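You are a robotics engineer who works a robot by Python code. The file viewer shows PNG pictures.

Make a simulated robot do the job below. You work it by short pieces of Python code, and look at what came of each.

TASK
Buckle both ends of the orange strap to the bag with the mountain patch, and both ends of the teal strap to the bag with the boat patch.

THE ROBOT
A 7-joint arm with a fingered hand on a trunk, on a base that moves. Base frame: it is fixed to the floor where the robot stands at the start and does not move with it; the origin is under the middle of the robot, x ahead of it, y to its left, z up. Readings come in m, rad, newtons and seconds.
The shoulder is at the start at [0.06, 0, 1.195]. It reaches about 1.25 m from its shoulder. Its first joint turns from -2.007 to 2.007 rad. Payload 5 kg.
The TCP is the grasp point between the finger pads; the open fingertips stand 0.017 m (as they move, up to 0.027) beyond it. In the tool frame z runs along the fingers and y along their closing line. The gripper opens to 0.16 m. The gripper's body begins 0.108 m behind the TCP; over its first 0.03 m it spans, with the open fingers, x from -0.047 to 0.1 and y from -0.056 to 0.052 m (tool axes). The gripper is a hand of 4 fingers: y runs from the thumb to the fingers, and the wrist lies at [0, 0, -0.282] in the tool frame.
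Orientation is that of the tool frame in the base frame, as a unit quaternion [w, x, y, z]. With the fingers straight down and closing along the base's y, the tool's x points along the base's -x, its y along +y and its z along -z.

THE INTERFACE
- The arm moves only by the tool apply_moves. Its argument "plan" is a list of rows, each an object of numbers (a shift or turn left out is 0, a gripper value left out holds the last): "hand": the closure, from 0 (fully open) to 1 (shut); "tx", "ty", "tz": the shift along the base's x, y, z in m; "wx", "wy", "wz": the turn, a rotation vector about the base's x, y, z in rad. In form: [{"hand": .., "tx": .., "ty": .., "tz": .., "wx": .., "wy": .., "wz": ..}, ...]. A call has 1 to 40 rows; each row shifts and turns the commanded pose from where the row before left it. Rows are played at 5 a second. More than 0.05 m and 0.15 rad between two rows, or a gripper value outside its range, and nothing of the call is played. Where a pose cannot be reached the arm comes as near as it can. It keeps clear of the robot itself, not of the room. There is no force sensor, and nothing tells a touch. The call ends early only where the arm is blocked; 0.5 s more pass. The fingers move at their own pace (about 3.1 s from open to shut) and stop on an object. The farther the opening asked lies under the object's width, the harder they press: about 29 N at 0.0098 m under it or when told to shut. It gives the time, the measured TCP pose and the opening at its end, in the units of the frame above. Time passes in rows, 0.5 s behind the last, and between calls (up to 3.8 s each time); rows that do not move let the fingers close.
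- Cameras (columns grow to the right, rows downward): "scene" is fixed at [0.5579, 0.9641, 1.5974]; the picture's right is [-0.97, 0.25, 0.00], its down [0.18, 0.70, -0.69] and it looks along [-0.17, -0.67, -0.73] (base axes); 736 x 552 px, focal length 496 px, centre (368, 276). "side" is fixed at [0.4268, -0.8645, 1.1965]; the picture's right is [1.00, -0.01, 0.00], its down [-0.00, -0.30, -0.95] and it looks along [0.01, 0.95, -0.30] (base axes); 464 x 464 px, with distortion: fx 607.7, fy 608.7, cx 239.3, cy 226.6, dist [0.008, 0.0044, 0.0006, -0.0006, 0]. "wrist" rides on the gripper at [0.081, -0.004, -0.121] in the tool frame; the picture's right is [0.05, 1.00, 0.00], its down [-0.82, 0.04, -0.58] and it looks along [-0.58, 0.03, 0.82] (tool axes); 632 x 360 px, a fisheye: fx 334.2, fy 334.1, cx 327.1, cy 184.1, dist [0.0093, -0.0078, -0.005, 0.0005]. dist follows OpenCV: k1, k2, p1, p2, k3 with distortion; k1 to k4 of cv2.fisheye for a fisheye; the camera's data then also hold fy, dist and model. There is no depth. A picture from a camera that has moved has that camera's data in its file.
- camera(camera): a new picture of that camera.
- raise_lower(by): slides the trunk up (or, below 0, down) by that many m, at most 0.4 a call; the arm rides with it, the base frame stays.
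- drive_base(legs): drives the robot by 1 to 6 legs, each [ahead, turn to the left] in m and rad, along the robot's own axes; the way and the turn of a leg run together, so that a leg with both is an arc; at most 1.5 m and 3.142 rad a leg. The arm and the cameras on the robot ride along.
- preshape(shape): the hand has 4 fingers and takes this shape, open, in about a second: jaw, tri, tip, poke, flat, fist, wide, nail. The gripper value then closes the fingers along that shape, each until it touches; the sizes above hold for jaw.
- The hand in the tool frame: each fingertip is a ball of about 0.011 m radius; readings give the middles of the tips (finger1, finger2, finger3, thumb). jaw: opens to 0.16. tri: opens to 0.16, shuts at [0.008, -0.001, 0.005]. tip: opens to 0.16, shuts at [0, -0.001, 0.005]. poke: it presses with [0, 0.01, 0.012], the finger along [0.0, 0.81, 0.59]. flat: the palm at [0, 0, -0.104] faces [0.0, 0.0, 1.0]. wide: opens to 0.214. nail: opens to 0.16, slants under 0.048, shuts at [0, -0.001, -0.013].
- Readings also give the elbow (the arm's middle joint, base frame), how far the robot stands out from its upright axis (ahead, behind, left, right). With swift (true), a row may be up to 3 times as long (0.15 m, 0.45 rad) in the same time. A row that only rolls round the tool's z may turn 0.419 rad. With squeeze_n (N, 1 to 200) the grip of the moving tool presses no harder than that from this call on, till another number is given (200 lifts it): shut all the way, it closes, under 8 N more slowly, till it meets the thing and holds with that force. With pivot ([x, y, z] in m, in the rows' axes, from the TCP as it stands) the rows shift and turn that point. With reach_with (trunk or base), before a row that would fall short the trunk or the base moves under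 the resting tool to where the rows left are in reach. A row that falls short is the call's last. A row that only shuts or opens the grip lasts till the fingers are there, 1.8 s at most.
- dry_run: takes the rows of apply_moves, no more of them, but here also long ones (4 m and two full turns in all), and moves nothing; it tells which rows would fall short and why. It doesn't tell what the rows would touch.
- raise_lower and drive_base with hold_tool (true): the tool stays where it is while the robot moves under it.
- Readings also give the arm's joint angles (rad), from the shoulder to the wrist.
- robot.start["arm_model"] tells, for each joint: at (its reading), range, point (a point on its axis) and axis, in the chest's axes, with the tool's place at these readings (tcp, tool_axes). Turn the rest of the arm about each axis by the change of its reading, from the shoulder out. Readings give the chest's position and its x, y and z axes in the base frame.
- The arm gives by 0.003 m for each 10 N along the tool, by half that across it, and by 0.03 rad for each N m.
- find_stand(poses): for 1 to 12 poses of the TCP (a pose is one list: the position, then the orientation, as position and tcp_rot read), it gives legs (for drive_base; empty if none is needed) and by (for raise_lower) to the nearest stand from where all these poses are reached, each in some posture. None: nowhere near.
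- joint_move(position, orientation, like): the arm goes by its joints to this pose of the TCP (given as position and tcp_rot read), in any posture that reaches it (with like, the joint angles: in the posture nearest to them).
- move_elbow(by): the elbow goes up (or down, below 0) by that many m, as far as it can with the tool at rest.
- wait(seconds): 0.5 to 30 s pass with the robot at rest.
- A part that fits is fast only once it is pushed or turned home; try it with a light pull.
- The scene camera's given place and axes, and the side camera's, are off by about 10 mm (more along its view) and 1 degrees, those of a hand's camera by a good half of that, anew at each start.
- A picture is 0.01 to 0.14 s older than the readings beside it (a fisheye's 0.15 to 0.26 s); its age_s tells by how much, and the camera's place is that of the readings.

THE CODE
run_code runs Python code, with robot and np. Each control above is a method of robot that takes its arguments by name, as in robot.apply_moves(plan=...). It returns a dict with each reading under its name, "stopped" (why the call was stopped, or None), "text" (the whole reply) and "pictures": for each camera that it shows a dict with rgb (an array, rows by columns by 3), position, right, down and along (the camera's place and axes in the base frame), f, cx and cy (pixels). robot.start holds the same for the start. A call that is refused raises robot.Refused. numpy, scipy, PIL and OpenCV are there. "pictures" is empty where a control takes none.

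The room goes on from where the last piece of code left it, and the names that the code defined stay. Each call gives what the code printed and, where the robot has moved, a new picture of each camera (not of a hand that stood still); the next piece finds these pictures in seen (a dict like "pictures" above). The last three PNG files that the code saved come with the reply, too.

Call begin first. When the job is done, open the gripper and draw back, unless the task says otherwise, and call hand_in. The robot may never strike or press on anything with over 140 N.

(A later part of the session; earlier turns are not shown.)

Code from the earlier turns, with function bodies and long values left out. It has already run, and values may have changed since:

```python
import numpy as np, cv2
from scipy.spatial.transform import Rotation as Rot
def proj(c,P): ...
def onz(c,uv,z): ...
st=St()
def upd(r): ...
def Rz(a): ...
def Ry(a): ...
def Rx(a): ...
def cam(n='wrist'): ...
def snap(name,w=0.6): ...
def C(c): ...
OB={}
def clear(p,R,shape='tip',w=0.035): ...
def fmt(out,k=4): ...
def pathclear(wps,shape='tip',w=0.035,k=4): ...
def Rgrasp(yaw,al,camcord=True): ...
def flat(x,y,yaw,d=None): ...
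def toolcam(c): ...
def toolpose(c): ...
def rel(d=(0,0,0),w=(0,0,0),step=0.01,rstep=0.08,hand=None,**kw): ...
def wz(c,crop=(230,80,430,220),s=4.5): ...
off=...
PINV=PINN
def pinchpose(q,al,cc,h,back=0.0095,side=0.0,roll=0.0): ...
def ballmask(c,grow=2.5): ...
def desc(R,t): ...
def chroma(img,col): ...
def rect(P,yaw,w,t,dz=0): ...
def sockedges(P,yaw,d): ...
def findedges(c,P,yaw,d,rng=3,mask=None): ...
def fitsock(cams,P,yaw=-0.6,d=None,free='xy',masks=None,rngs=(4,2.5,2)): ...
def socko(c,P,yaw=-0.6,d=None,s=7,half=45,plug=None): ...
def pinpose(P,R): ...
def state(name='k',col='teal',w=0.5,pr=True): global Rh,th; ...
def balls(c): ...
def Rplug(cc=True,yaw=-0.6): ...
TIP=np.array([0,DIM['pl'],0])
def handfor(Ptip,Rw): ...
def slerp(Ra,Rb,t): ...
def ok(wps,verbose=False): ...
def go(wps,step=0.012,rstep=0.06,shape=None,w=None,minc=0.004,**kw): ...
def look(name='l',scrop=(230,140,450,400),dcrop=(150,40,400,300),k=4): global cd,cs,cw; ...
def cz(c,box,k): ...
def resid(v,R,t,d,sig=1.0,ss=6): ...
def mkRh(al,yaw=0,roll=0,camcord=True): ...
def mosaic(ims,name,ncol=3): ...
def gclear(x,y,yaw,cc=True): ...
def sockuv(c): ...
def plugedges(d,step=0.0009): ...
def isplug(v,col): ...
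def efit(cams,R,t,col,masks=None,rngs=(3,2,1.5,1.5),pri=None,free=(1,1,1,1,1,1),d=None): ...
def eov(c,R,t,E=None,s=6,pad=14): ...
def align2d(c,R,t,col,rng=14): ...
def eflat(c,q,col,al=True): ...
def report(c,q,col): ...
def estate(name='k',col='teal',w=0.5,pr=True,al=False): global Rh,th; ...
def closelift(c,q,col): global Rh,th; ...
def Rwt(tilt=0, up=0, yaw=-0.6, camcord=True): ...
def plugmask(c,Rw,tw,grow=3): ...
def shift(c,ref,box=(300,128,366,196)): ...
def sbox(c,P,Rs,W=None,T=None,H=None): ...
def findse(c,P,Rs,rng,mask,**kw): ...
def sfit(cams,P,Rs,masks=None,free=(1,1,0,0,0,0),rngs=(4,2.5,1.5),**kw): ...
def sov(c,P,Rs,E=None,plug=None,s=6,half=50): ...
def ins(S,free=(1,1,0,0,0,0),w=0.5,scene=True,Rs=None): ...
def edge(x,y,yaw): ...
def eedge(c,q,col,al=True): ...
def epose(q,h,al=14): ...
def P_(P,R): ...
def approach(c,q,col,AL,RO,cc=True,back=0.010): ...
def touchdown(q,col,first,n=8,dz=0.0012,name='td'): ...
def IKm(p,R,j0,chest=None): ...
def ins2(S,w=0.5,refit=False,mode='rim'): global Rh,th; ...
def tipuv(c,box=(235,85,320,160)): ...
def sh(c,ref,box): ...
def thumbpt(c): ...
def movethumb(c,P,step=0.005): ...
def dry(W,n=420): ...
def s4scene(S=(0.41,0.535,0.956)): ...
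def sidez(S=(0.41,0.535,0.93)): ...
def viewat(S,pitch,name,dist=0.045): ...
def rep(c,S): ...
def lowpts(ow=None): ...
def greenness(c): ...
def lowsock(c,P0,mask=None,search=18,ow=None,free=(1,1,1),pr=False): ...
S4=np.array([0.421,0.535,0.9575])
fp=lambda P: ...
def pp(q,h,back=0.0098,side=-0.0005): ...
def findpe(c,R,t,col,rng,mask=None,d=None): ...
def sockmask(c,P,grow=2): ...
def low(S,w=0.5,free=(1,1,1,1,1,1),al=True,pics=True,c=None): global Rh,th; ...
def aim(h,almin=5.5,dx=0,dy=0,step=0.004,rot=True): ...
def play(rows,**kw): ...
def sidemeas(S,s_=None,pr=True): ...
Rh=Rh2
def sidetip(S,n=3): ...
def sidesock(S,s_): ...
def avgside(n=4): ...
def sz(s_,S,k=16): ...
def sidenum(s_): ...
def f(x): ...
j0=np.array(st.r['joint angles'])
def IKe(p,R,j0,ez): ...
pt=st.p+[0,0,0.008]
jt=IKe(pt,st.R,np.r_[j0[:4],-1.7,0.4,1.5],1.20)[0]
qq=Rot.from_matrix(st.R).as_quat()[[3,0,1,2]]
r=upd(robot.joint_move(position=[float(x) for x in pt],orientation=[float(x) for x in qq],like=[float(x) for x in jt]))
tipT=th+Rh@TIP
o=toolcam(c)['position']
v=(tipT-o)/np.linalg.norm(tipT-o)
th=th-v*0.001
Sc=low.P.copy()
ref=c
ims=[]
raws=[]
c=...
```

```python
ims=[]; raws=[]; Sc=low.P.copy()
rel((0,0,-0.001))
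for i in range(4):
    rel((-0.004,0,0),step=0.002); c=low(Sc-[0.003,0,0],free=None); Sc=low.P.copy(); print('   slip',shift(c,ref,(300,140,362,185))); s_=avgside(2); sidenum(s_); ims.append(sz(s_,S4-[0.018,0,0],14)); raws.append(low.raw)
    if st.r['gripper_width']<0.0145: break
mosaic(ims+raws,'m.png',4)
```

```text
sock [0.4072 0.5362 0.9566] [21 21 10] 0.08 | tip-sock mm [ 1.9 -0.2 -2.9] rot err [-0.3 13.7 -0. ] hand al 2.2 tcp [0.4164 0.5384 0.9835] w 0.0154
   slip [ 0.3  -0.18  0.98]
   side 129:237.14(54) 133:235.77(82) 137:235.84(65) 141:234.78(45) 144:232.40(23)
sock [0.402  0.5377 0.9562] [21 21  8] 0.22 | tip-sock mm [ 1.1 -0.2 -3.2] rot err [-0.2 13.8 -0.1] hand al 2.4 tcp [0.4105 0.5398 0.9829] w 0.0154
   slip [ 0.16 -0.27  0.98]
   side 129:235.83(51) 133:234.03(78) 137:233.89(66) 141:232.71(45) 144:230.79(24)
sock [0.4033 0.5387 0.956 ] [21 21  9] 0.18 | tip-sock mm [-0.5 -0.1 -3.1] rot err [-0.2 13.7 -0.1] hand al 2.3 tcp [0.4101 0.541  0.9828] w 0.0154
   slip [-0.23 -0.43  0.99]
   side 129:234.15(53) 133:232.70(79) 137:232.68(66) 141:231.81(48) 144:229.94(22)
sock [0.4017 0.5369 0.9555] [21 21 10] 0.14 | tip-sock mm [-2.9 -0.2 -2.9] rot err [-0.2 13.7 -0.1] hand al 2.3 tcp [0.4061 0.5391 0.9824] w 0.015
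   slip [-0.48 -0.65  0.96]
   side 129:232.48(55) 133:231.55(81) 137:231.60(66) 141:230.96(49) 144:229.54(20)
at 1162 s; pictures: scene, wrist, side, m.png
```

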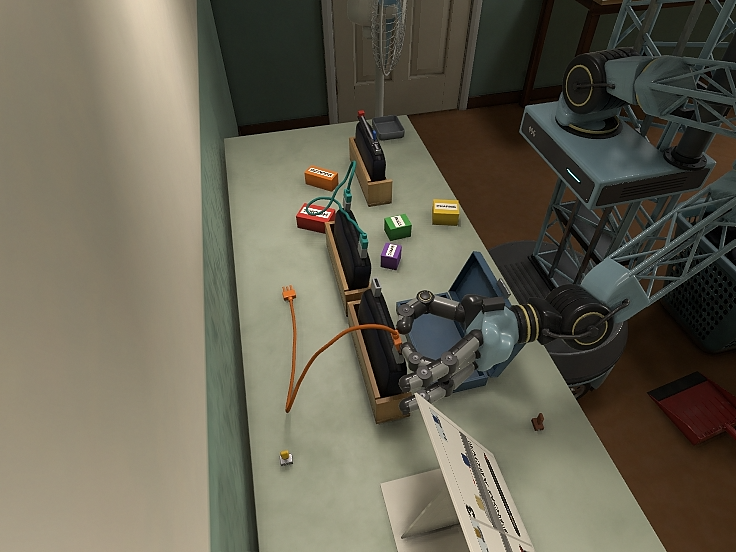

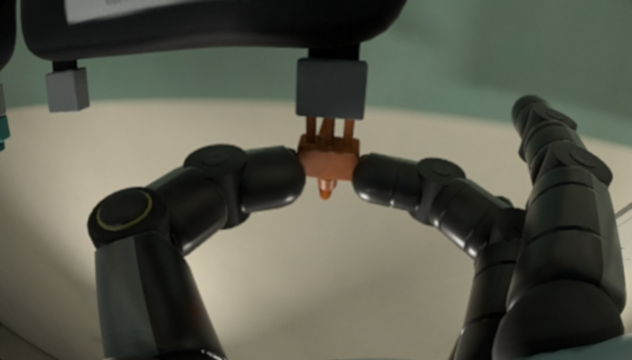

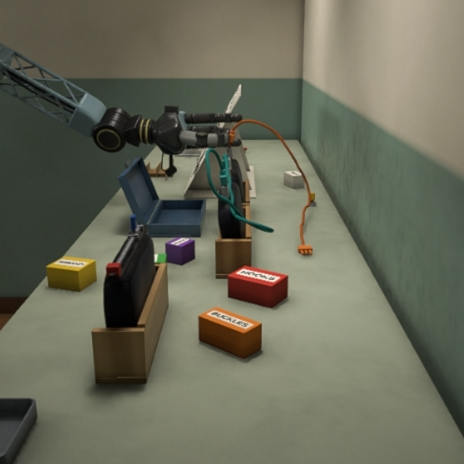

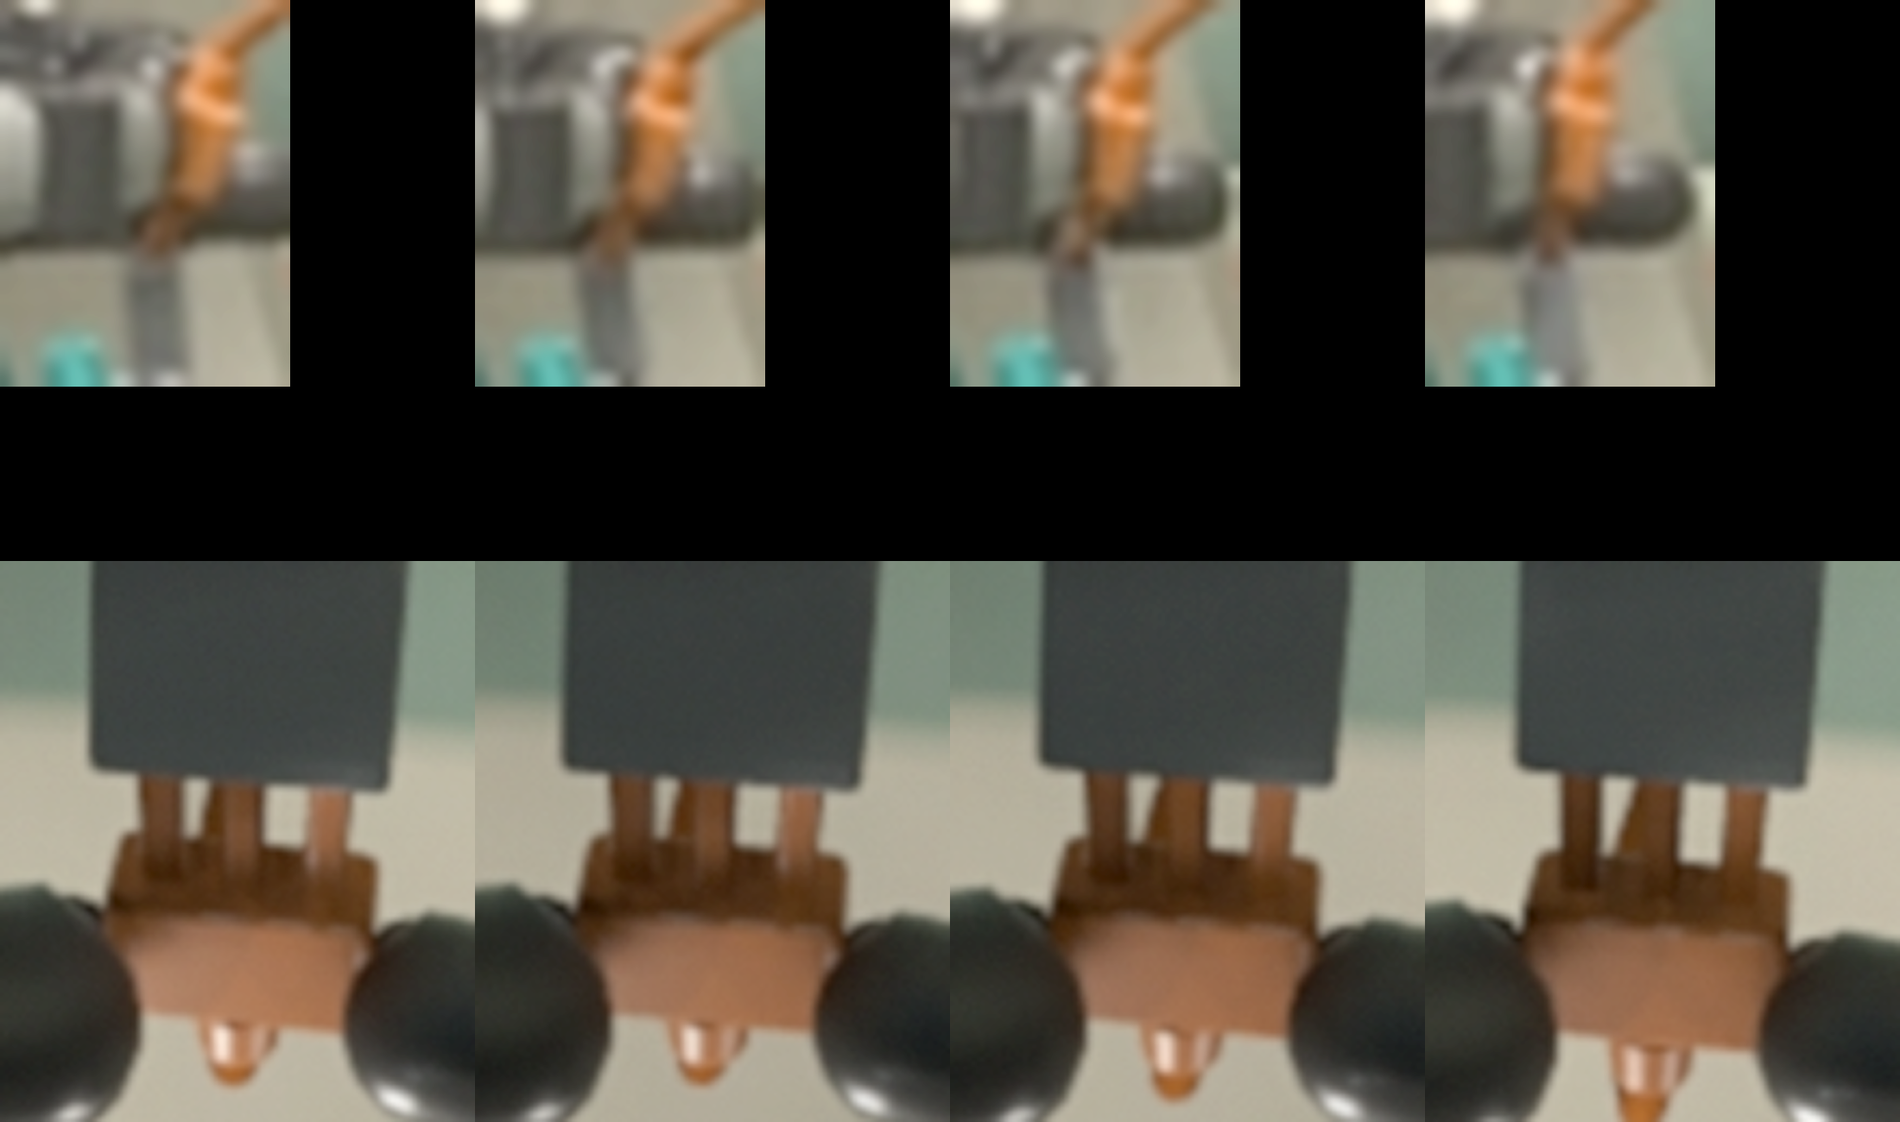

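```python
ims=[]; raws=[]; RS=Rz(-0.6)@Ry(-5)
for i in range(3):
    rel((-0.002,0,-0.0005),step=0.0012); c=low(Sc,free=None); Sc=low.P.copy(); print('   slip',shift(c,ref,(300,140,362,185)),c['tips'][[1,3]].ravel()); s_=avgside(2); sidenum(s_); ims.append(sz(s_,S4-[0.018,0,0],14)); raws.append(low.raw)
    if st.r['gripper_width']<0.0142: break
mosaic(ims+raws,'m.png',3)
```

```text
sock [0.4001 0.5382 0.9562] [21 21  7] 0.11 | tip-sock mm [-4.4 -0.5 -2.8] rot err [-0.2 17.9 -0. ] hand al 2.2 tcp [0.4031 0.5402 0.9829] w 0.015
   slip [-0.47 -0.53  0.91] [-0.0003  0.0178 -0.01    0.0003 -0.0235 -0.0134]
   side 129:231.16(60) 133:230.65(81) 137:230.77(67) 141:230.29(51) 144:229.30(27)
sock [0.4012 0.5369 0.9563] [21 21  7] 0.11 | tip-sock mm [-7.1 -0.6 -2.7] rot err [-0.2 17.8 -0.1] hand al 2.1 tcp [0.4015 0.5388 0.9829] w 0.0146
   slip [-0.27  0.45  0.8 ] [ 0.0001  0.0189 -0.0099  0.0003 -0.0235 -0.0134]
   side 129:229.94(60) 133:229.77(79) 137:229.85(68) 141:229.34(53) 144:228.84(38)
sock [0.4024 0.5375 0.9562] [21 21  9] 0.15 | tip-sock mm [-12.   -0.5  -4. ] rot err [-0.2 18.1 -0.1] hand al 2.3 tcp [0.3981 0.5395 0.9811] w 0.0001
   slip [-10. -10.   0.] [ 0.0003  0.0062 -0.0123 -0.0002 -0.0109 -0.0153]
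   side 129:229.78(10) 133:231.91(11) 137:234.05(10) 141:238.20(9) 144:238.92(10)
at 1167 s; pictures: scene, wrist, side, m.png
```

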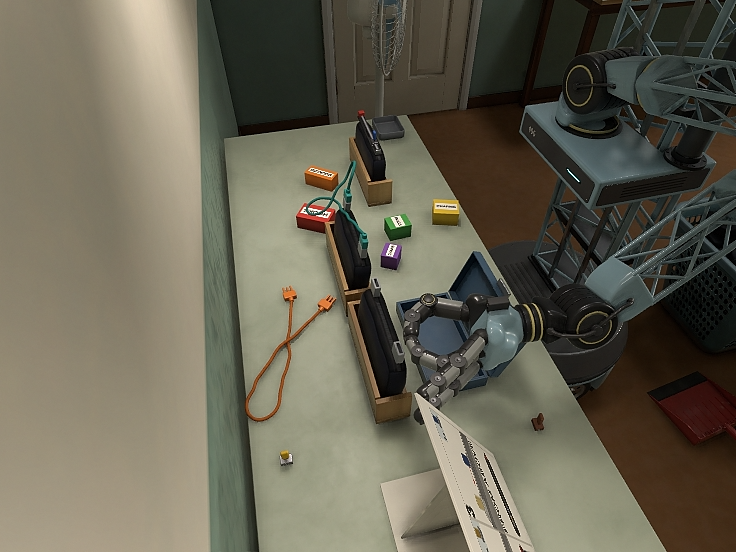

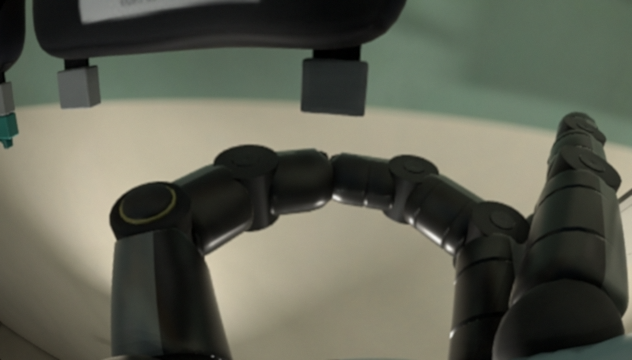

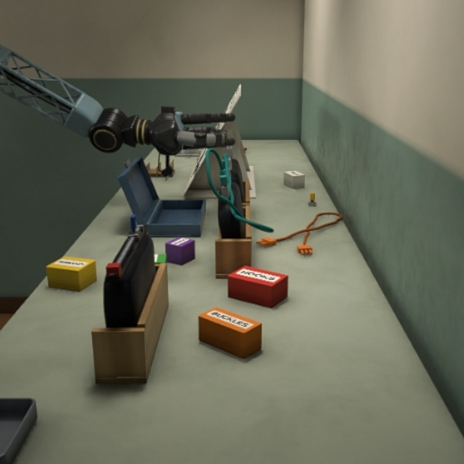

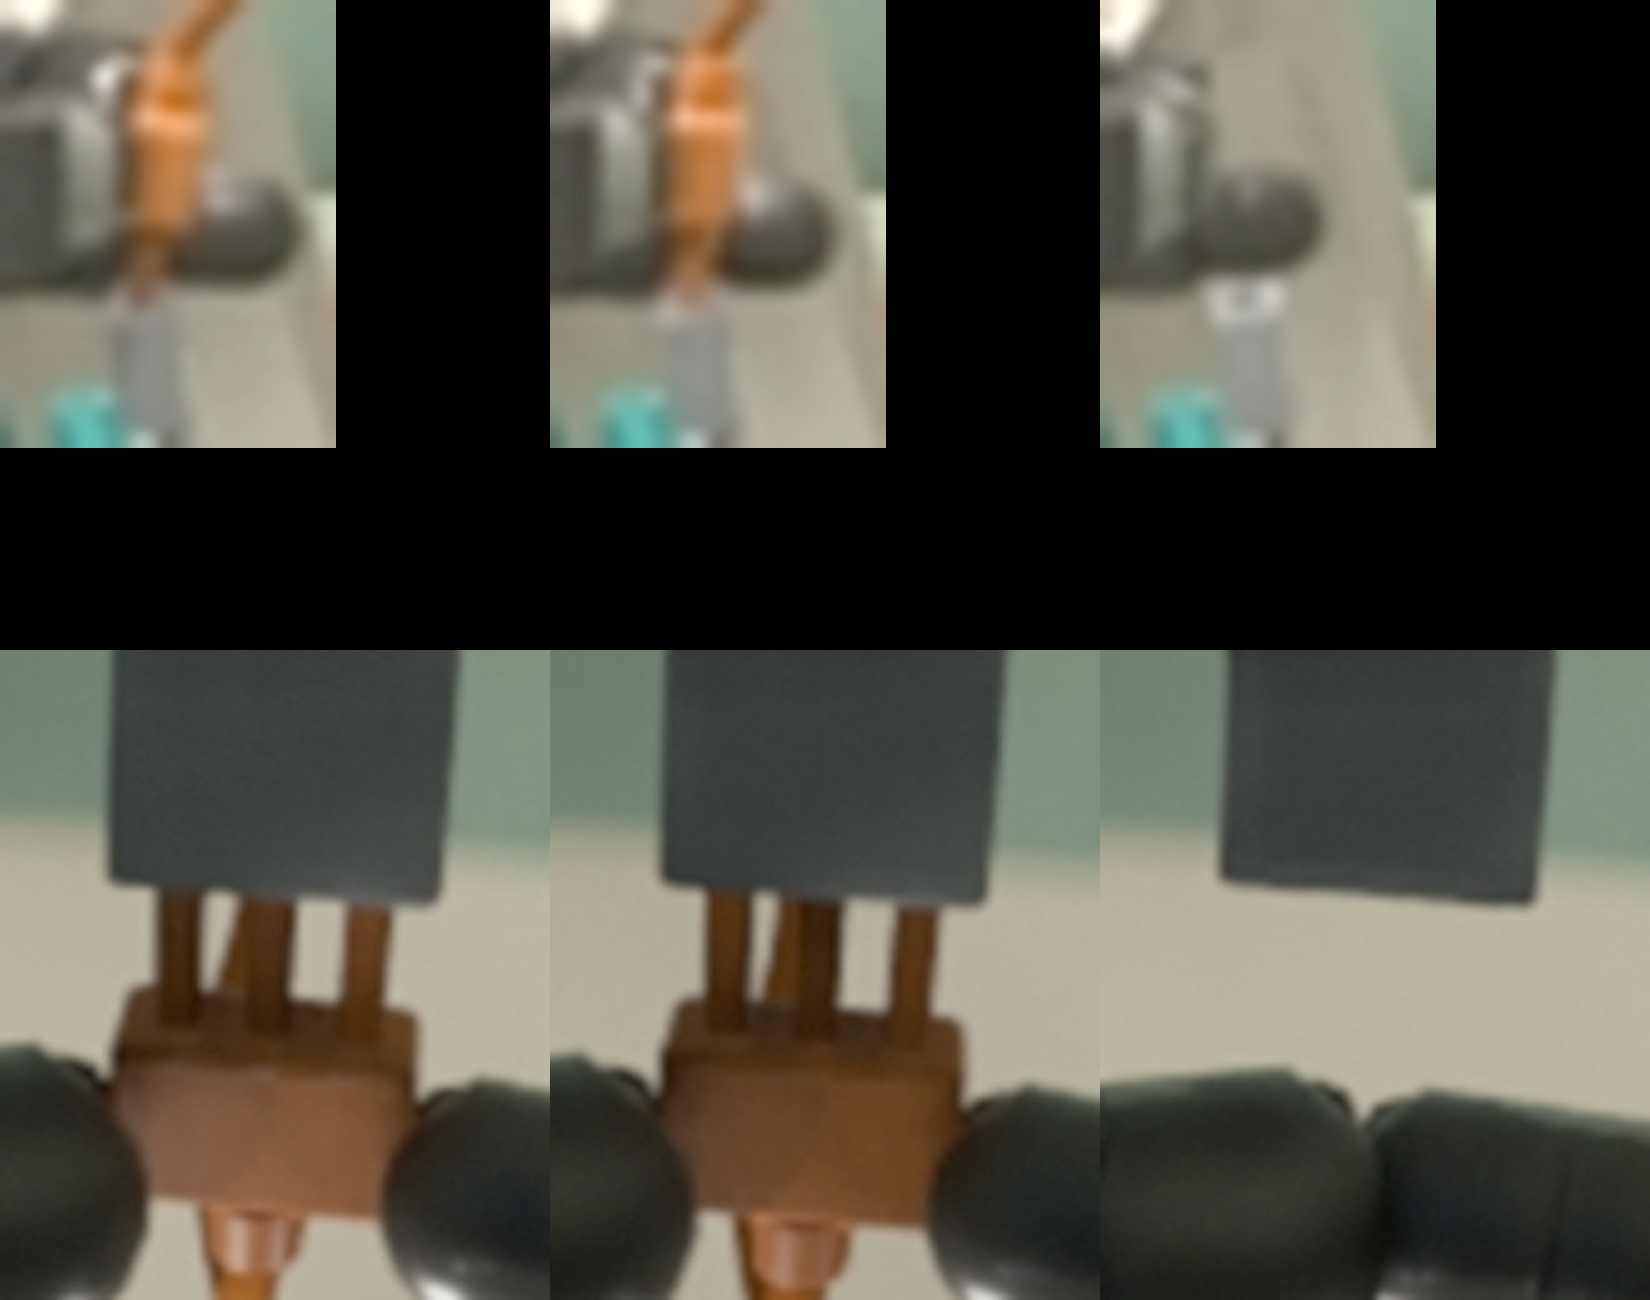

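```python
rel((0,-0.04,0.03),step=0.008)
upd(robot.apply_moves(plan=[{'hand':0.76}],squeeze_n=24))
r=upd(robot.raise_lower(by=0.12)); print(st.p,r['joint angles'],r['elbow'])
Rp=Rgrasp(179.4,-30,False); OB['bagM']=(np.array([0.408,0.464,0.865]),OB['bagM'][1],OB['bagM'][2])
W2=[pinpose((0.36,0.468,1.03),Rp),pinpose((0.345,0.468,0.96),Rp),pinpose((0.345,0.468,0.915),Rp),pinpose((0.368,0.468,0.915),Rp)]
pathclear(W2,'nail',0.038,k=4); go(W2,step=0.015); print(st.r['joint angles'],st.r['elbow'])
ims=[s4scene()]
go([pinpose((0.3865,0.468,0.915),Rp)],step=0.002); c=snap('a',0.5); ims.append(s4scene()); print(toolpose(c)[0]+toolpose(c)[1]@PINV)
go([pinpose((0.36,0.468,0.915),Rp)],step=0.004); c=snap('a',0.5); ims.append(s4scene())
mosaic(ims,'m.png',3)
```

```text
[0.397  0.5008 1.1302] [-1.71, 1.161, -1.103, 1.836, -1.511, 0.517, 1.255] [-0.2824, 0.4656, 1.3624]
 leg 0 board 0.052(sparetip), S4 0.079(fingertip), S3 0.081(thumb), bagM 0.092(fingertip)
 leg 1 bagM 0.037(fingertip), S4 0.051(sparetip), S3 0.057(thumb), lid 0.063(cam)
 leg 2 bagM 0.014(sparetip), lid 0.022(cam), S4 0.044(spare), standM 0.046(fingertip)
 leg 3 bagM 0.003(thumbtip), lid 0.022(cam), S4 0.023(spare), standM 0.034(fingertip)
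[-0.922, 0.796, -0.216, 1.756, -0.759, 0.319, -0.066] [-0.0153, 0.3, 1.5018]
[0.3862 0.4667 0.9166]
at 1184 s; pictures: scene, wrist, side, m.png
```

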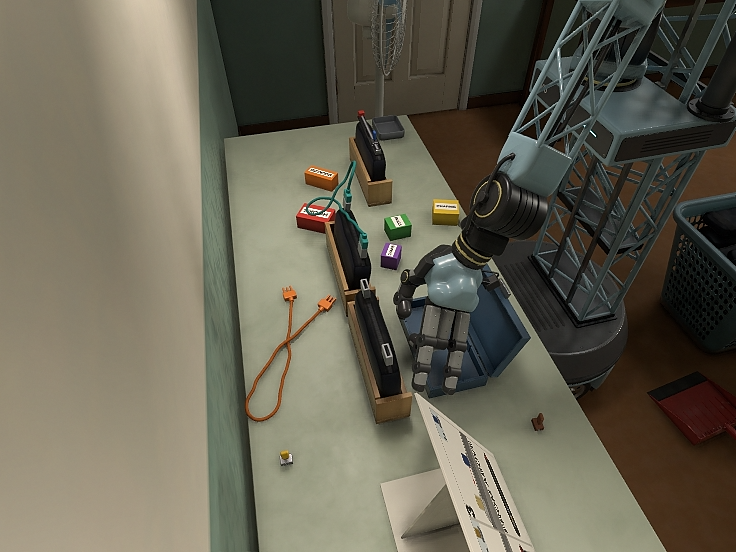

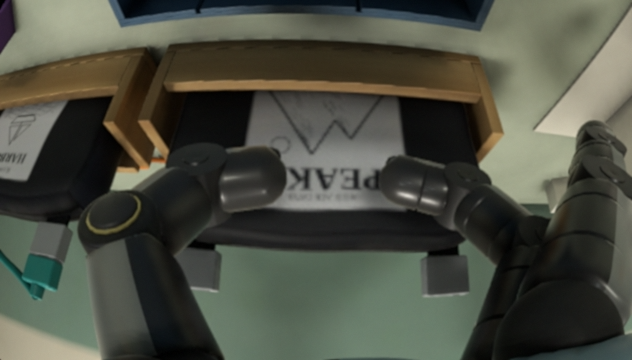

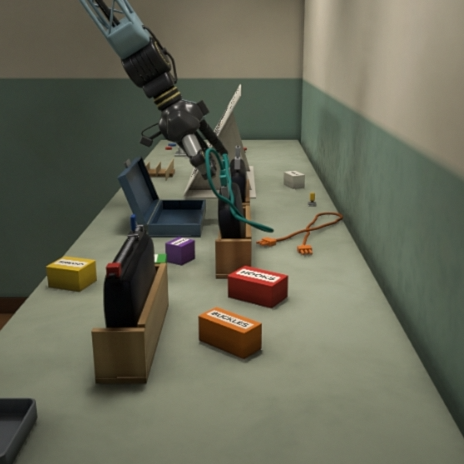

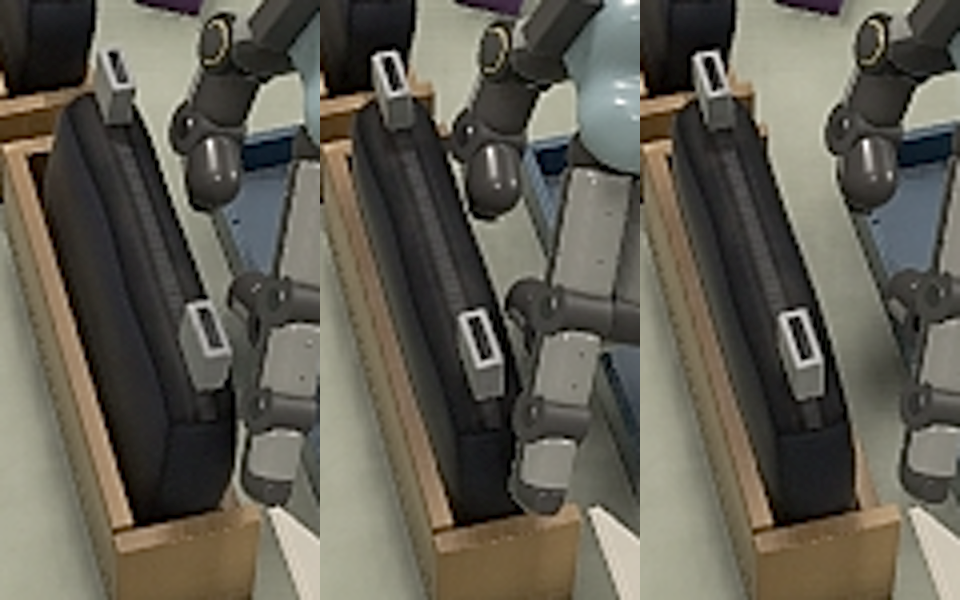

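```python
OB['bagM']=(np.array([0.418,0.464,0.865]),OB['bagM'][1],OB['bagM'][2]); RS=Rz(-0.6)@Ry(3)
W2=[pinpose((0.345,0.468,0.96),Rp),pinpose((0.37,0.45,1.05),Rp),pinpose((0.55,0.33,1.05),Rgrasp(180,-5,False)),pinpose((0.56,0.26,0.93),Rgrasp(180,3,False))]
pathclear(W2,'nail',0.038,k=4); go(W2,step=0.02); c=snap('a',0.6); print(st.r['joint angles'],st.r['elbow'])
s_=cam('scene')
for nm,uv,uv2 in (('O1',(327,303),(332,297)),('O2',(289,293),(288,287))):
    P=onz(C(s_),uv,0.805); print(nm,P,proj(C(c),P))
mosaic([wz(c,(150,0,480,200),5)],'m.png',1)
```

```text
leg 0 bagM 0.012(sparetip), S4 0.030(spare), lid 0.034(cam), standM 0.038(fingertip)
 leg 1 bagM 0.045(fingertip), S4 0.051(sparetip), S3 0.056(thumb), lid 0.063(cam)
 leg 2 wall 0.065(palm), S4 0.072(sparetip), S2 0.074(thumb), S3 0.081(thumbtip)
 leg 3 wall 0.038(palm), S2 0.079(cam), bagM 0.079(sparetip), S3 0.091(sparetip)
[-0.166, 1.052, 0.279, 1.077, -0.258, 1.089, -1.136] [0.1908, 0.0872, 1.3938]
O1 [0.478  0.2906 0.805 ] [[384.2853 -14.2696]]
O2 [0.5513 0.2417 0.805 ] [[308.9356  79.1434]]
at 1190 s; pictures: scene, wrist, side, m.png
```

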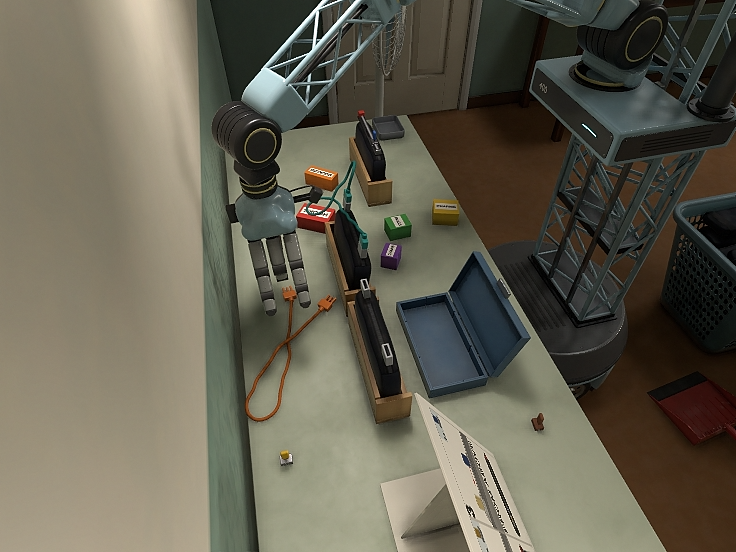

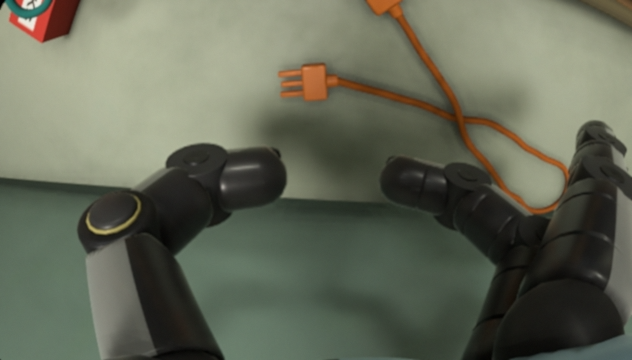

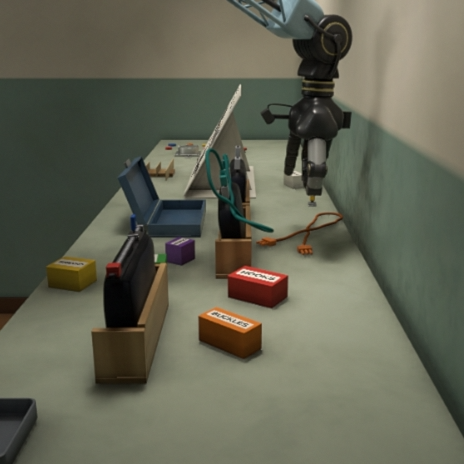

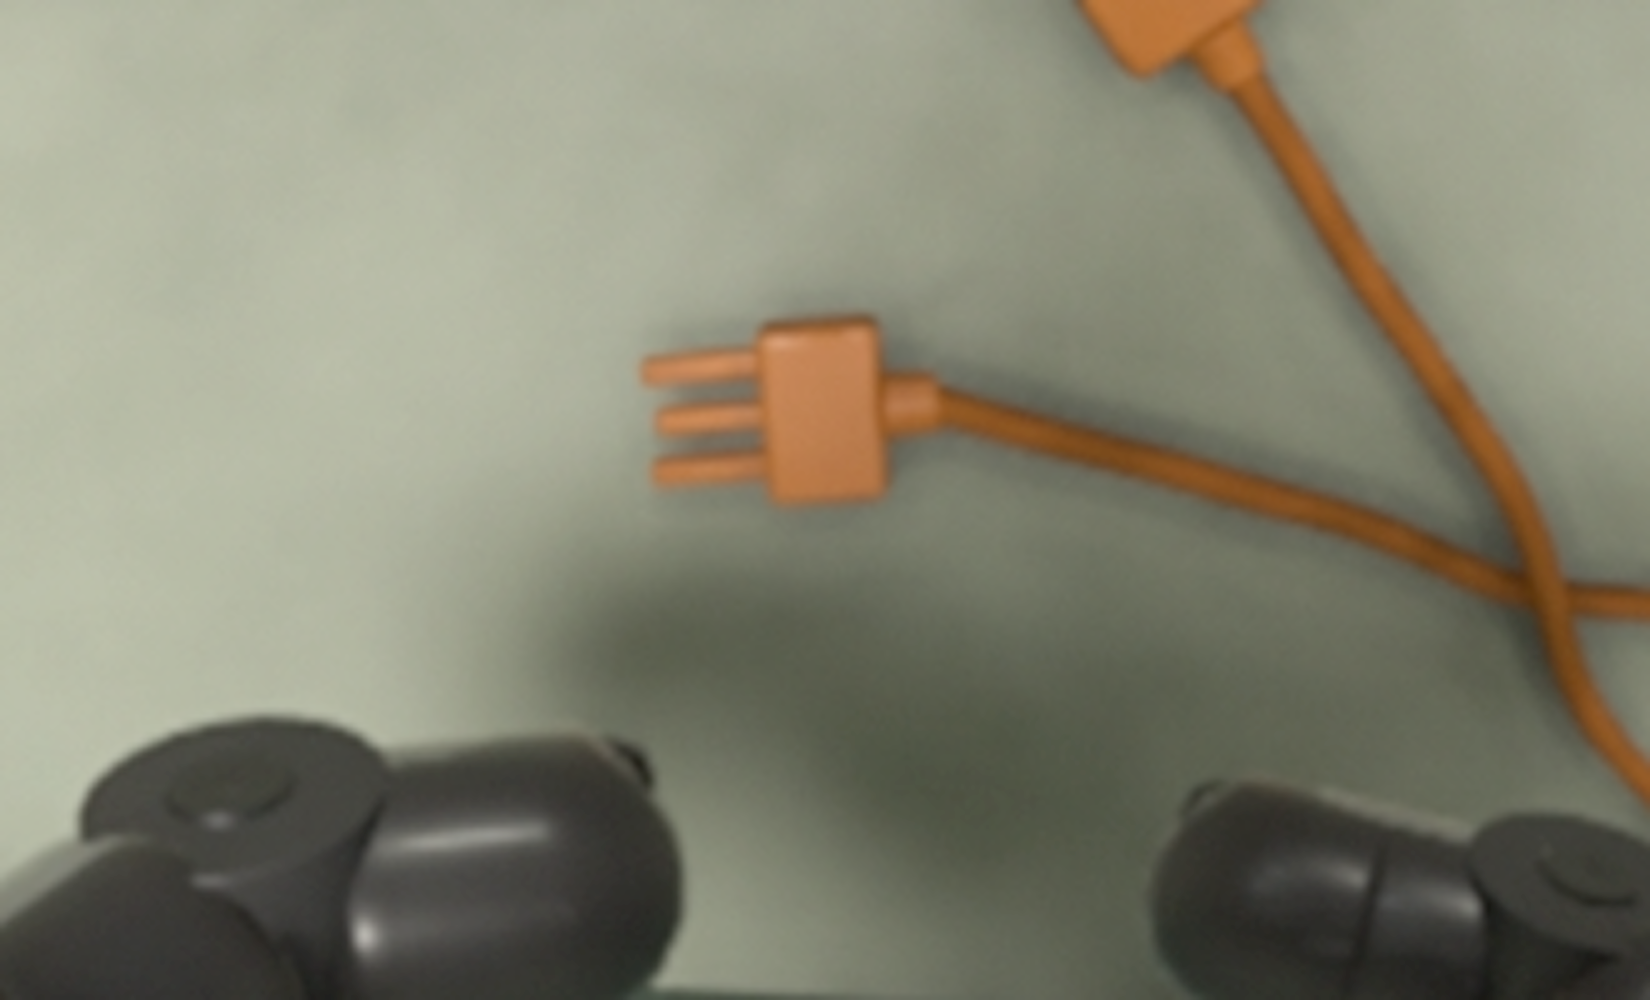

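```python
P=onz(C(c),(303,82),0.805); qO2=eflat(c,np.r_[P[:2],275],'orange'); print(qO2); qO2=qO2[0]
pts2=[(338,81),(380,92),(420,104),(460,119),(490,123),(520,142),(550,162),(567,180)]; pts1=[(398,17),(430,62),(455,100),(463,135),(490,172),(520,203),(545,212),(563,200)]
leg2=np.array([onz(C(c),p,0.803) for p in pts2]); leg1=np.array([onz(C(c),p,0.805) for p in pts1]); print(leg2[:,:2].round(3).tolist()); print(leg1[:,:2].round(3).tolist())
go([pinpose((0.545,0.29,0.93),Rgrasp(180,14,False))]); c=snap('a',0.6)
P=onz(C(s_),(329,301),0.805); q=eflat(c,np.r_[P[:2],218],'orange'); print(q); qO1=q[0]
R_,t_,rms,n=efit([C(c)],*flat(*qO1),'orange'); print(t_,R_[:,1],R_[:,2],rms,n)
for x,y,yw in [(0.48,0.285,218),(0.48,0.285,205),(0.49,0.28,215),(0.50,0.275,220),(0.51,0.27,225),(0.52,0.27,230),(0.53,0.27,235),(0.54,0.27,235),(0.55,0.27,228),(0.55,0.27,235)]:
    p,R=pinchpose((x,y,yw),6,True,0,0.009,0,1.8); d=clear(p,R,'nail',0.036); d.pop('table'); print(x,y,yw,fmt(d,4))
```

```text
(array([  0.5541,   0.2373, -83.6857]), 0.34928176400400424, 189)
[[0.552, 0.263], [0.558, 0.296], [0.565, 0.329], [0.574, 0.366], [0.575, 0.395], [0.589, 0.432], [0.606, 0.477], [0.624, 0.511]]
[[0.5, 0.303], [0.53, 0.331], [0.558, 0.357], [0.587, 0.371], [0.621, 0.408], [0.654, 0.457], [0.665, 0.497], [0.648, 0.516]]
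(array([   0.4773,    0.2868, -140.2393]), 0.1655080751509748, 274)
[0.4774 0.2868 0.8065] [-0.7679 -0.6404 -0.0129] [ 0.0192 -0.0431  0.9989] 0.12876577014459265 305
0.48 0.285 218 standM -0.017(thumb), standB -0.008(thumb), bagM -0.005(thumb), bagB -0.002(palm)
0.48 0.285 205 standM -0.002(thumb), bagM 0.004(thumb), bagB 0.004(palm), standB 0.005(thumb)
0.49 0.28 215 standM -0.004(thumb), standB 0.002(thumb), bagM 0.006(thumb), bagB 0.009(palm)
0.5 0.275 220 standM 0.002(thumb), standB 0.002(thumb), bagM 0.014(thumb), bagB 0.017(palm)
0.51 0.27 225 standB 0.006(thumb), standM 0.011(thumb), bagB 0.021(thumb), bagM 0.024(thumb)
0.52 0.27 230 standB 0.011(thumb), standM 0.017(thumb), wall 0.022(sparetip), bagB 0.026(thumb)
0.53 0.27 235 wall 0.008(sparetip), standB 0.016(thumb), standM 0.024(thumb), bagB 0.030(thumb)
0.54 0.27 235 wall -0.002(sparetip), standB 0.026(thumb), standM 0.032(thumb), bagB 0.040(thumb)
0.55 0.27 228 wall -0.007(sparetip), standB 0.043(thumb), standM 0.045(thumb), bagM 0.055(thumb)
0.55 0.27 235 wall -0.012(sparetip), standB 0.036(thumb), standM 0.041(thumb), bagB 0.050(thumb)
at 1192 s; pictures: scene, wrist, side
```

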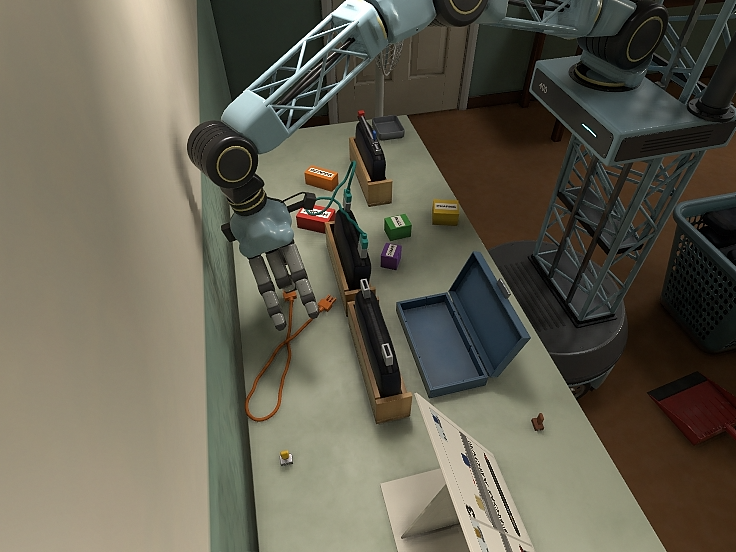

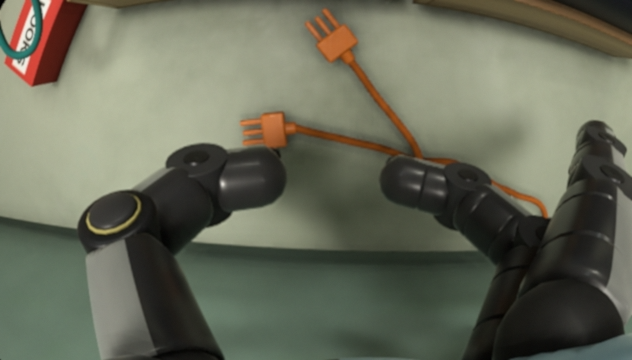

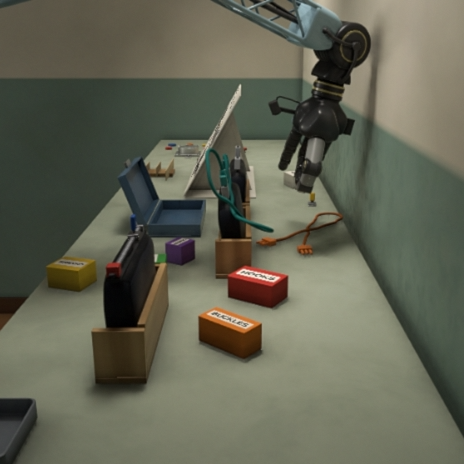

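```python
upd(robot.apply_moves(plan=[{'hand':0.76}],squeeze_n=24))
W2=[pinpose((0.525,0.29,0.96),Rgrasp(180,0,False)),pinpose((0.522,0.29,0.96),Rgrasp(130,0,False)),pinpose((0.522,0.29,0.96),Rgrasp(80,0,False)),pinpose((0.522,0.29,0.96),Rgrasp(210,0,True)),pinpose((0.515,0.295,0.88),Rgrasp(205,8,True))]
pathclear(W2,'nail',0.038,k=3); go(W2,step=0.015,rstep=0.1); c=snap('a',0.6); print(st.r['joint angles'],st.r['elbow'])
q=eflat(c,qO1,'orange'); print(q); qO1=q[0]; q=eflat(c,qO2,'orange'); print(q); qO2=q[0]
for x,y,yw,al in [(0.478,0.287,205,8),(0.478,0.287,200,10),(0.483,0.283,205,8),(0.488,0.282,208,8),(0.488,0.275,210,8),(0.493,0.278,212,8)]:
    p,R=pinchpose((x,y,yw),al,True,0,0.009,0,1.8); d=clear(p,R,'nail',0.036); d.pop('table'); print(x,y,yw,fmt(d,4))
for yw in (210,215,220,225):
    R=Rgrasp(yw,6,True)@Rx(-1.8); p=np.array([0.553,0.246,0.816])-R@PINV; d=clear(p,R,'nail',0.024); d.pop('table'); print(yw,fmt(d,3))
```

```text
leg 0 wall 0.002(wrist), bagM 0.053(sparetip), S3 0.059(sparetip)
 leg 1 wall 0.025(sparetip), bagB 0.047(thumb), bagM 0.053(sparetip)
 leg 2 wall 0.012(sparetip), S2 0.029(thumb), bagB 0.036(thumb)
 leg 3 wall 0.012(sparetip), S2 0.030(thumb), bagB 0.036(thumb)
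 leg 4 standM 0.032(thumb), bagM 0.032(thumb), standB 0.035(thumb)
[-0.522, 1.101, -0.309, 1.108, 0.297, 1.112, 1.342] [0.1505, 0.2216, 1.3697]
(array([   0.4756,    0.2868, -140.7258]), 0.31883633300200764, 167)
(array([  0.5523,   0.2375, -83.8327]), 0.37798311308544547, 174)
0.478 0.287 205 standM -0.003(thumb), bagM 0.003(thumb), standB 0.004(thumb), bagB 0.006(palm)
0.478 0.287 200 standM 0.005(thumb), standB 0.009(thumb), bagB 0.010(palm), bagM 0.011(thumb)
0.483 0.283 205 standM 0.002(thumb), standB 0.008(thumb), bagM 0.008(thumb), bagB 0.011(palm)
0.488 0.282 208 standM 0.003(thumb), standB 0.010(thumb), bagM 0.010(thumb), bagB 0.014(palm)
0.488 0.275 210 standM 0.001(thumb), standB 0.006(thumb), bagM 0.011(thumb), bagB 0.013(palm)
0.493 0.278 212 standM 0.003(thumb), standB 0.009(thumb), bagM 0.012(thumb), bagB 0.017(palm)
210 wall 0.019(cam), standB 0.060(thumb), bagB 0.067(palm)
215 wall 0.013(sparetip), standB 0.055(thumb), standM 0.064(thumb)
220 wall 0.006(sparetip), standB 0.050(thumb), standM 0.062(thumb)
225 wall -0.001(sparetip), standB 0.045(thumb), bagB 0.059(thumb)
at 1200 s; pictures: scene, wrist, side
```

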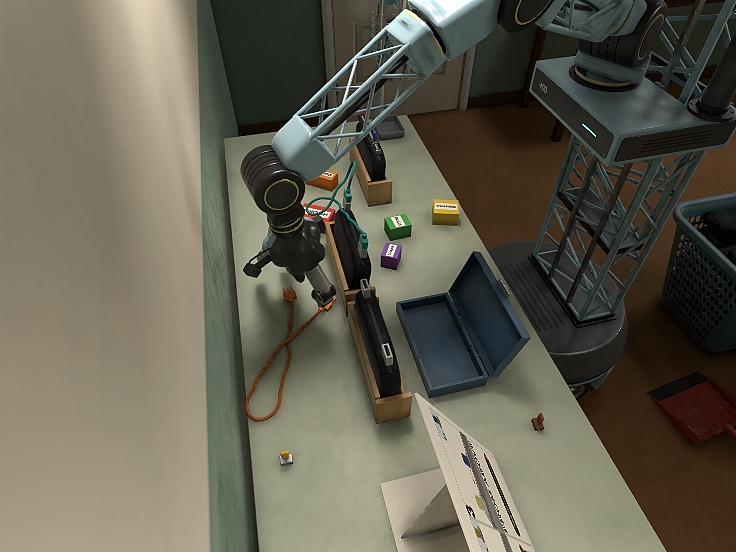

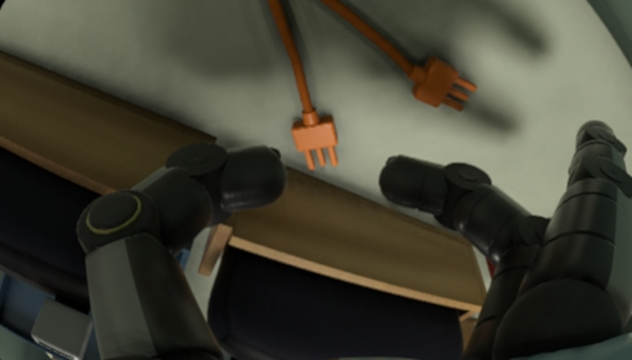

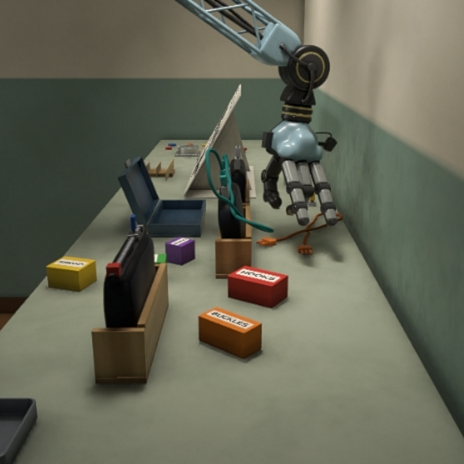

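```python
Ft=c['tips'][3]+off; Rp=Rgrasp(186,12,True)@Rx(-5); tp_=lambda P:(np.array(P)-Rp@Ft,Rp)
upd(robot.apply_moves(plan=[{'hand':0.68}],squeeze_n=24)); c=snap('a',0.5); Ft=c['tips'][3]+off; print(Ft)
W2=[tp_((0.476,0.32,0.87)),tp_((0.469,0.319,0.835)),tp_((0.468,0.319,0.8145))]
pathclear(W2+[tp_((0.49,0.307,0.8145))],'nail',0.051,k=4)
go(W2[:2],step=0.008); c=snap('a',0.5); print(thumbpt(c)); q=eflat(c,qO1,'orange'); print(q)
```

```text
[ 0.0012 -0.0369 -0.0095]
 leg 0 standB 0.015(thumbtip), standM 0.019(thumb), bagM 0.024(thumb), bagB 0.026(spare)
 leg 1 standB 0.005(spare), standM 0.011(thumb), bagB 0.017(palm), bagM 0.018(thumb)
 leg 2 standB 0.004(spare), bagB 0.006(palm), table 0.008(thumb), standM 0.010(thumb)
 leg 3 standB 0.004(spare), bagB 0.006(palm), table 0.008(thumb), standM 0.010(thumb)
[0.469  0.3157 0.8372]
(array([   0.477 ,    0.287 , -142.0023]), 0.483876085126311, 161)
at 1205 s; pictures: scene, wrist, side
```

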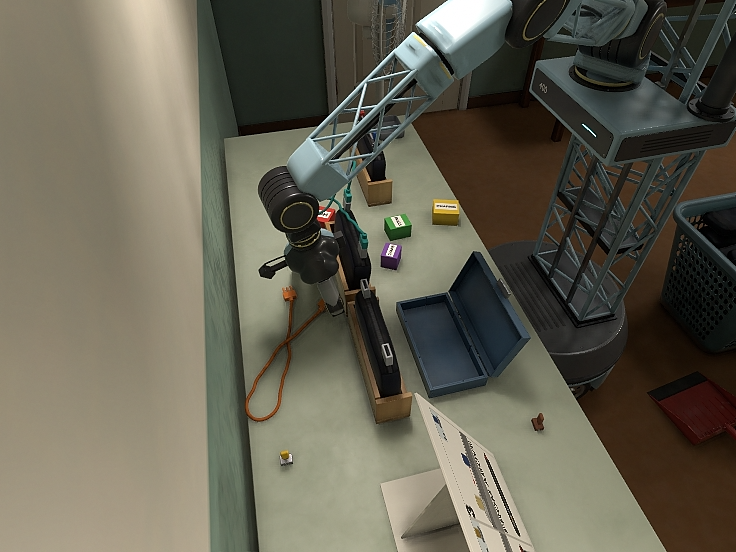

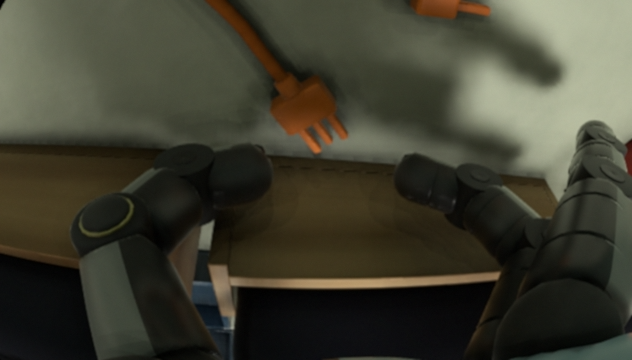

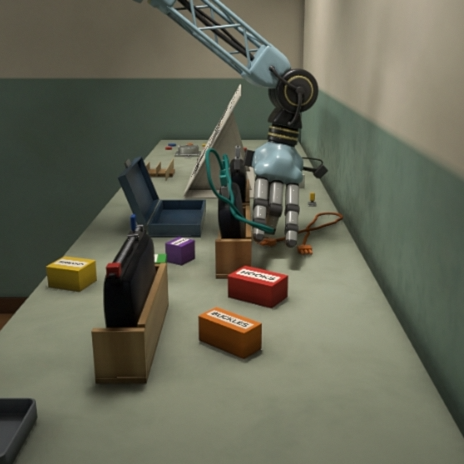

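```python
rel((0.0005,0.002,-0.0222),step=0.005); c=snap('a',0.5); print(thumbpt(c)); q=eflat(c,q[0],'orange'); print(q); ims=[wz(c,(200,40,440,230),2.5)]
for i in range(2):
    rel((0.0095,-0.005,0),step=0.003); c=snap('a',0.5); q=eflat(c,q[0]+[0.006,-0.004,1],'orange'); print(q,thumbpt(c)); ims.append(wz(c,(200,40,440,230),2.5))
mosaic(ims,'m.png',3)
```

```text
[0.4705 0.3183 0.8155]
(array([   0.4779,    0.2874, -142.3899]), 0.5408912918588754, 154)
(array([   0.479 ,    0.2827, -141.8705]), 0.5371210889647084, 144) [0.4789 0.3136 0.8151]
(array([   0.4837,    0.2756, -137.6922]), 0.6362584932417399, 128) [0.4882 0.3088 0.8174]
at 1210 s; pictures: scene, wrist, side, m.png
```

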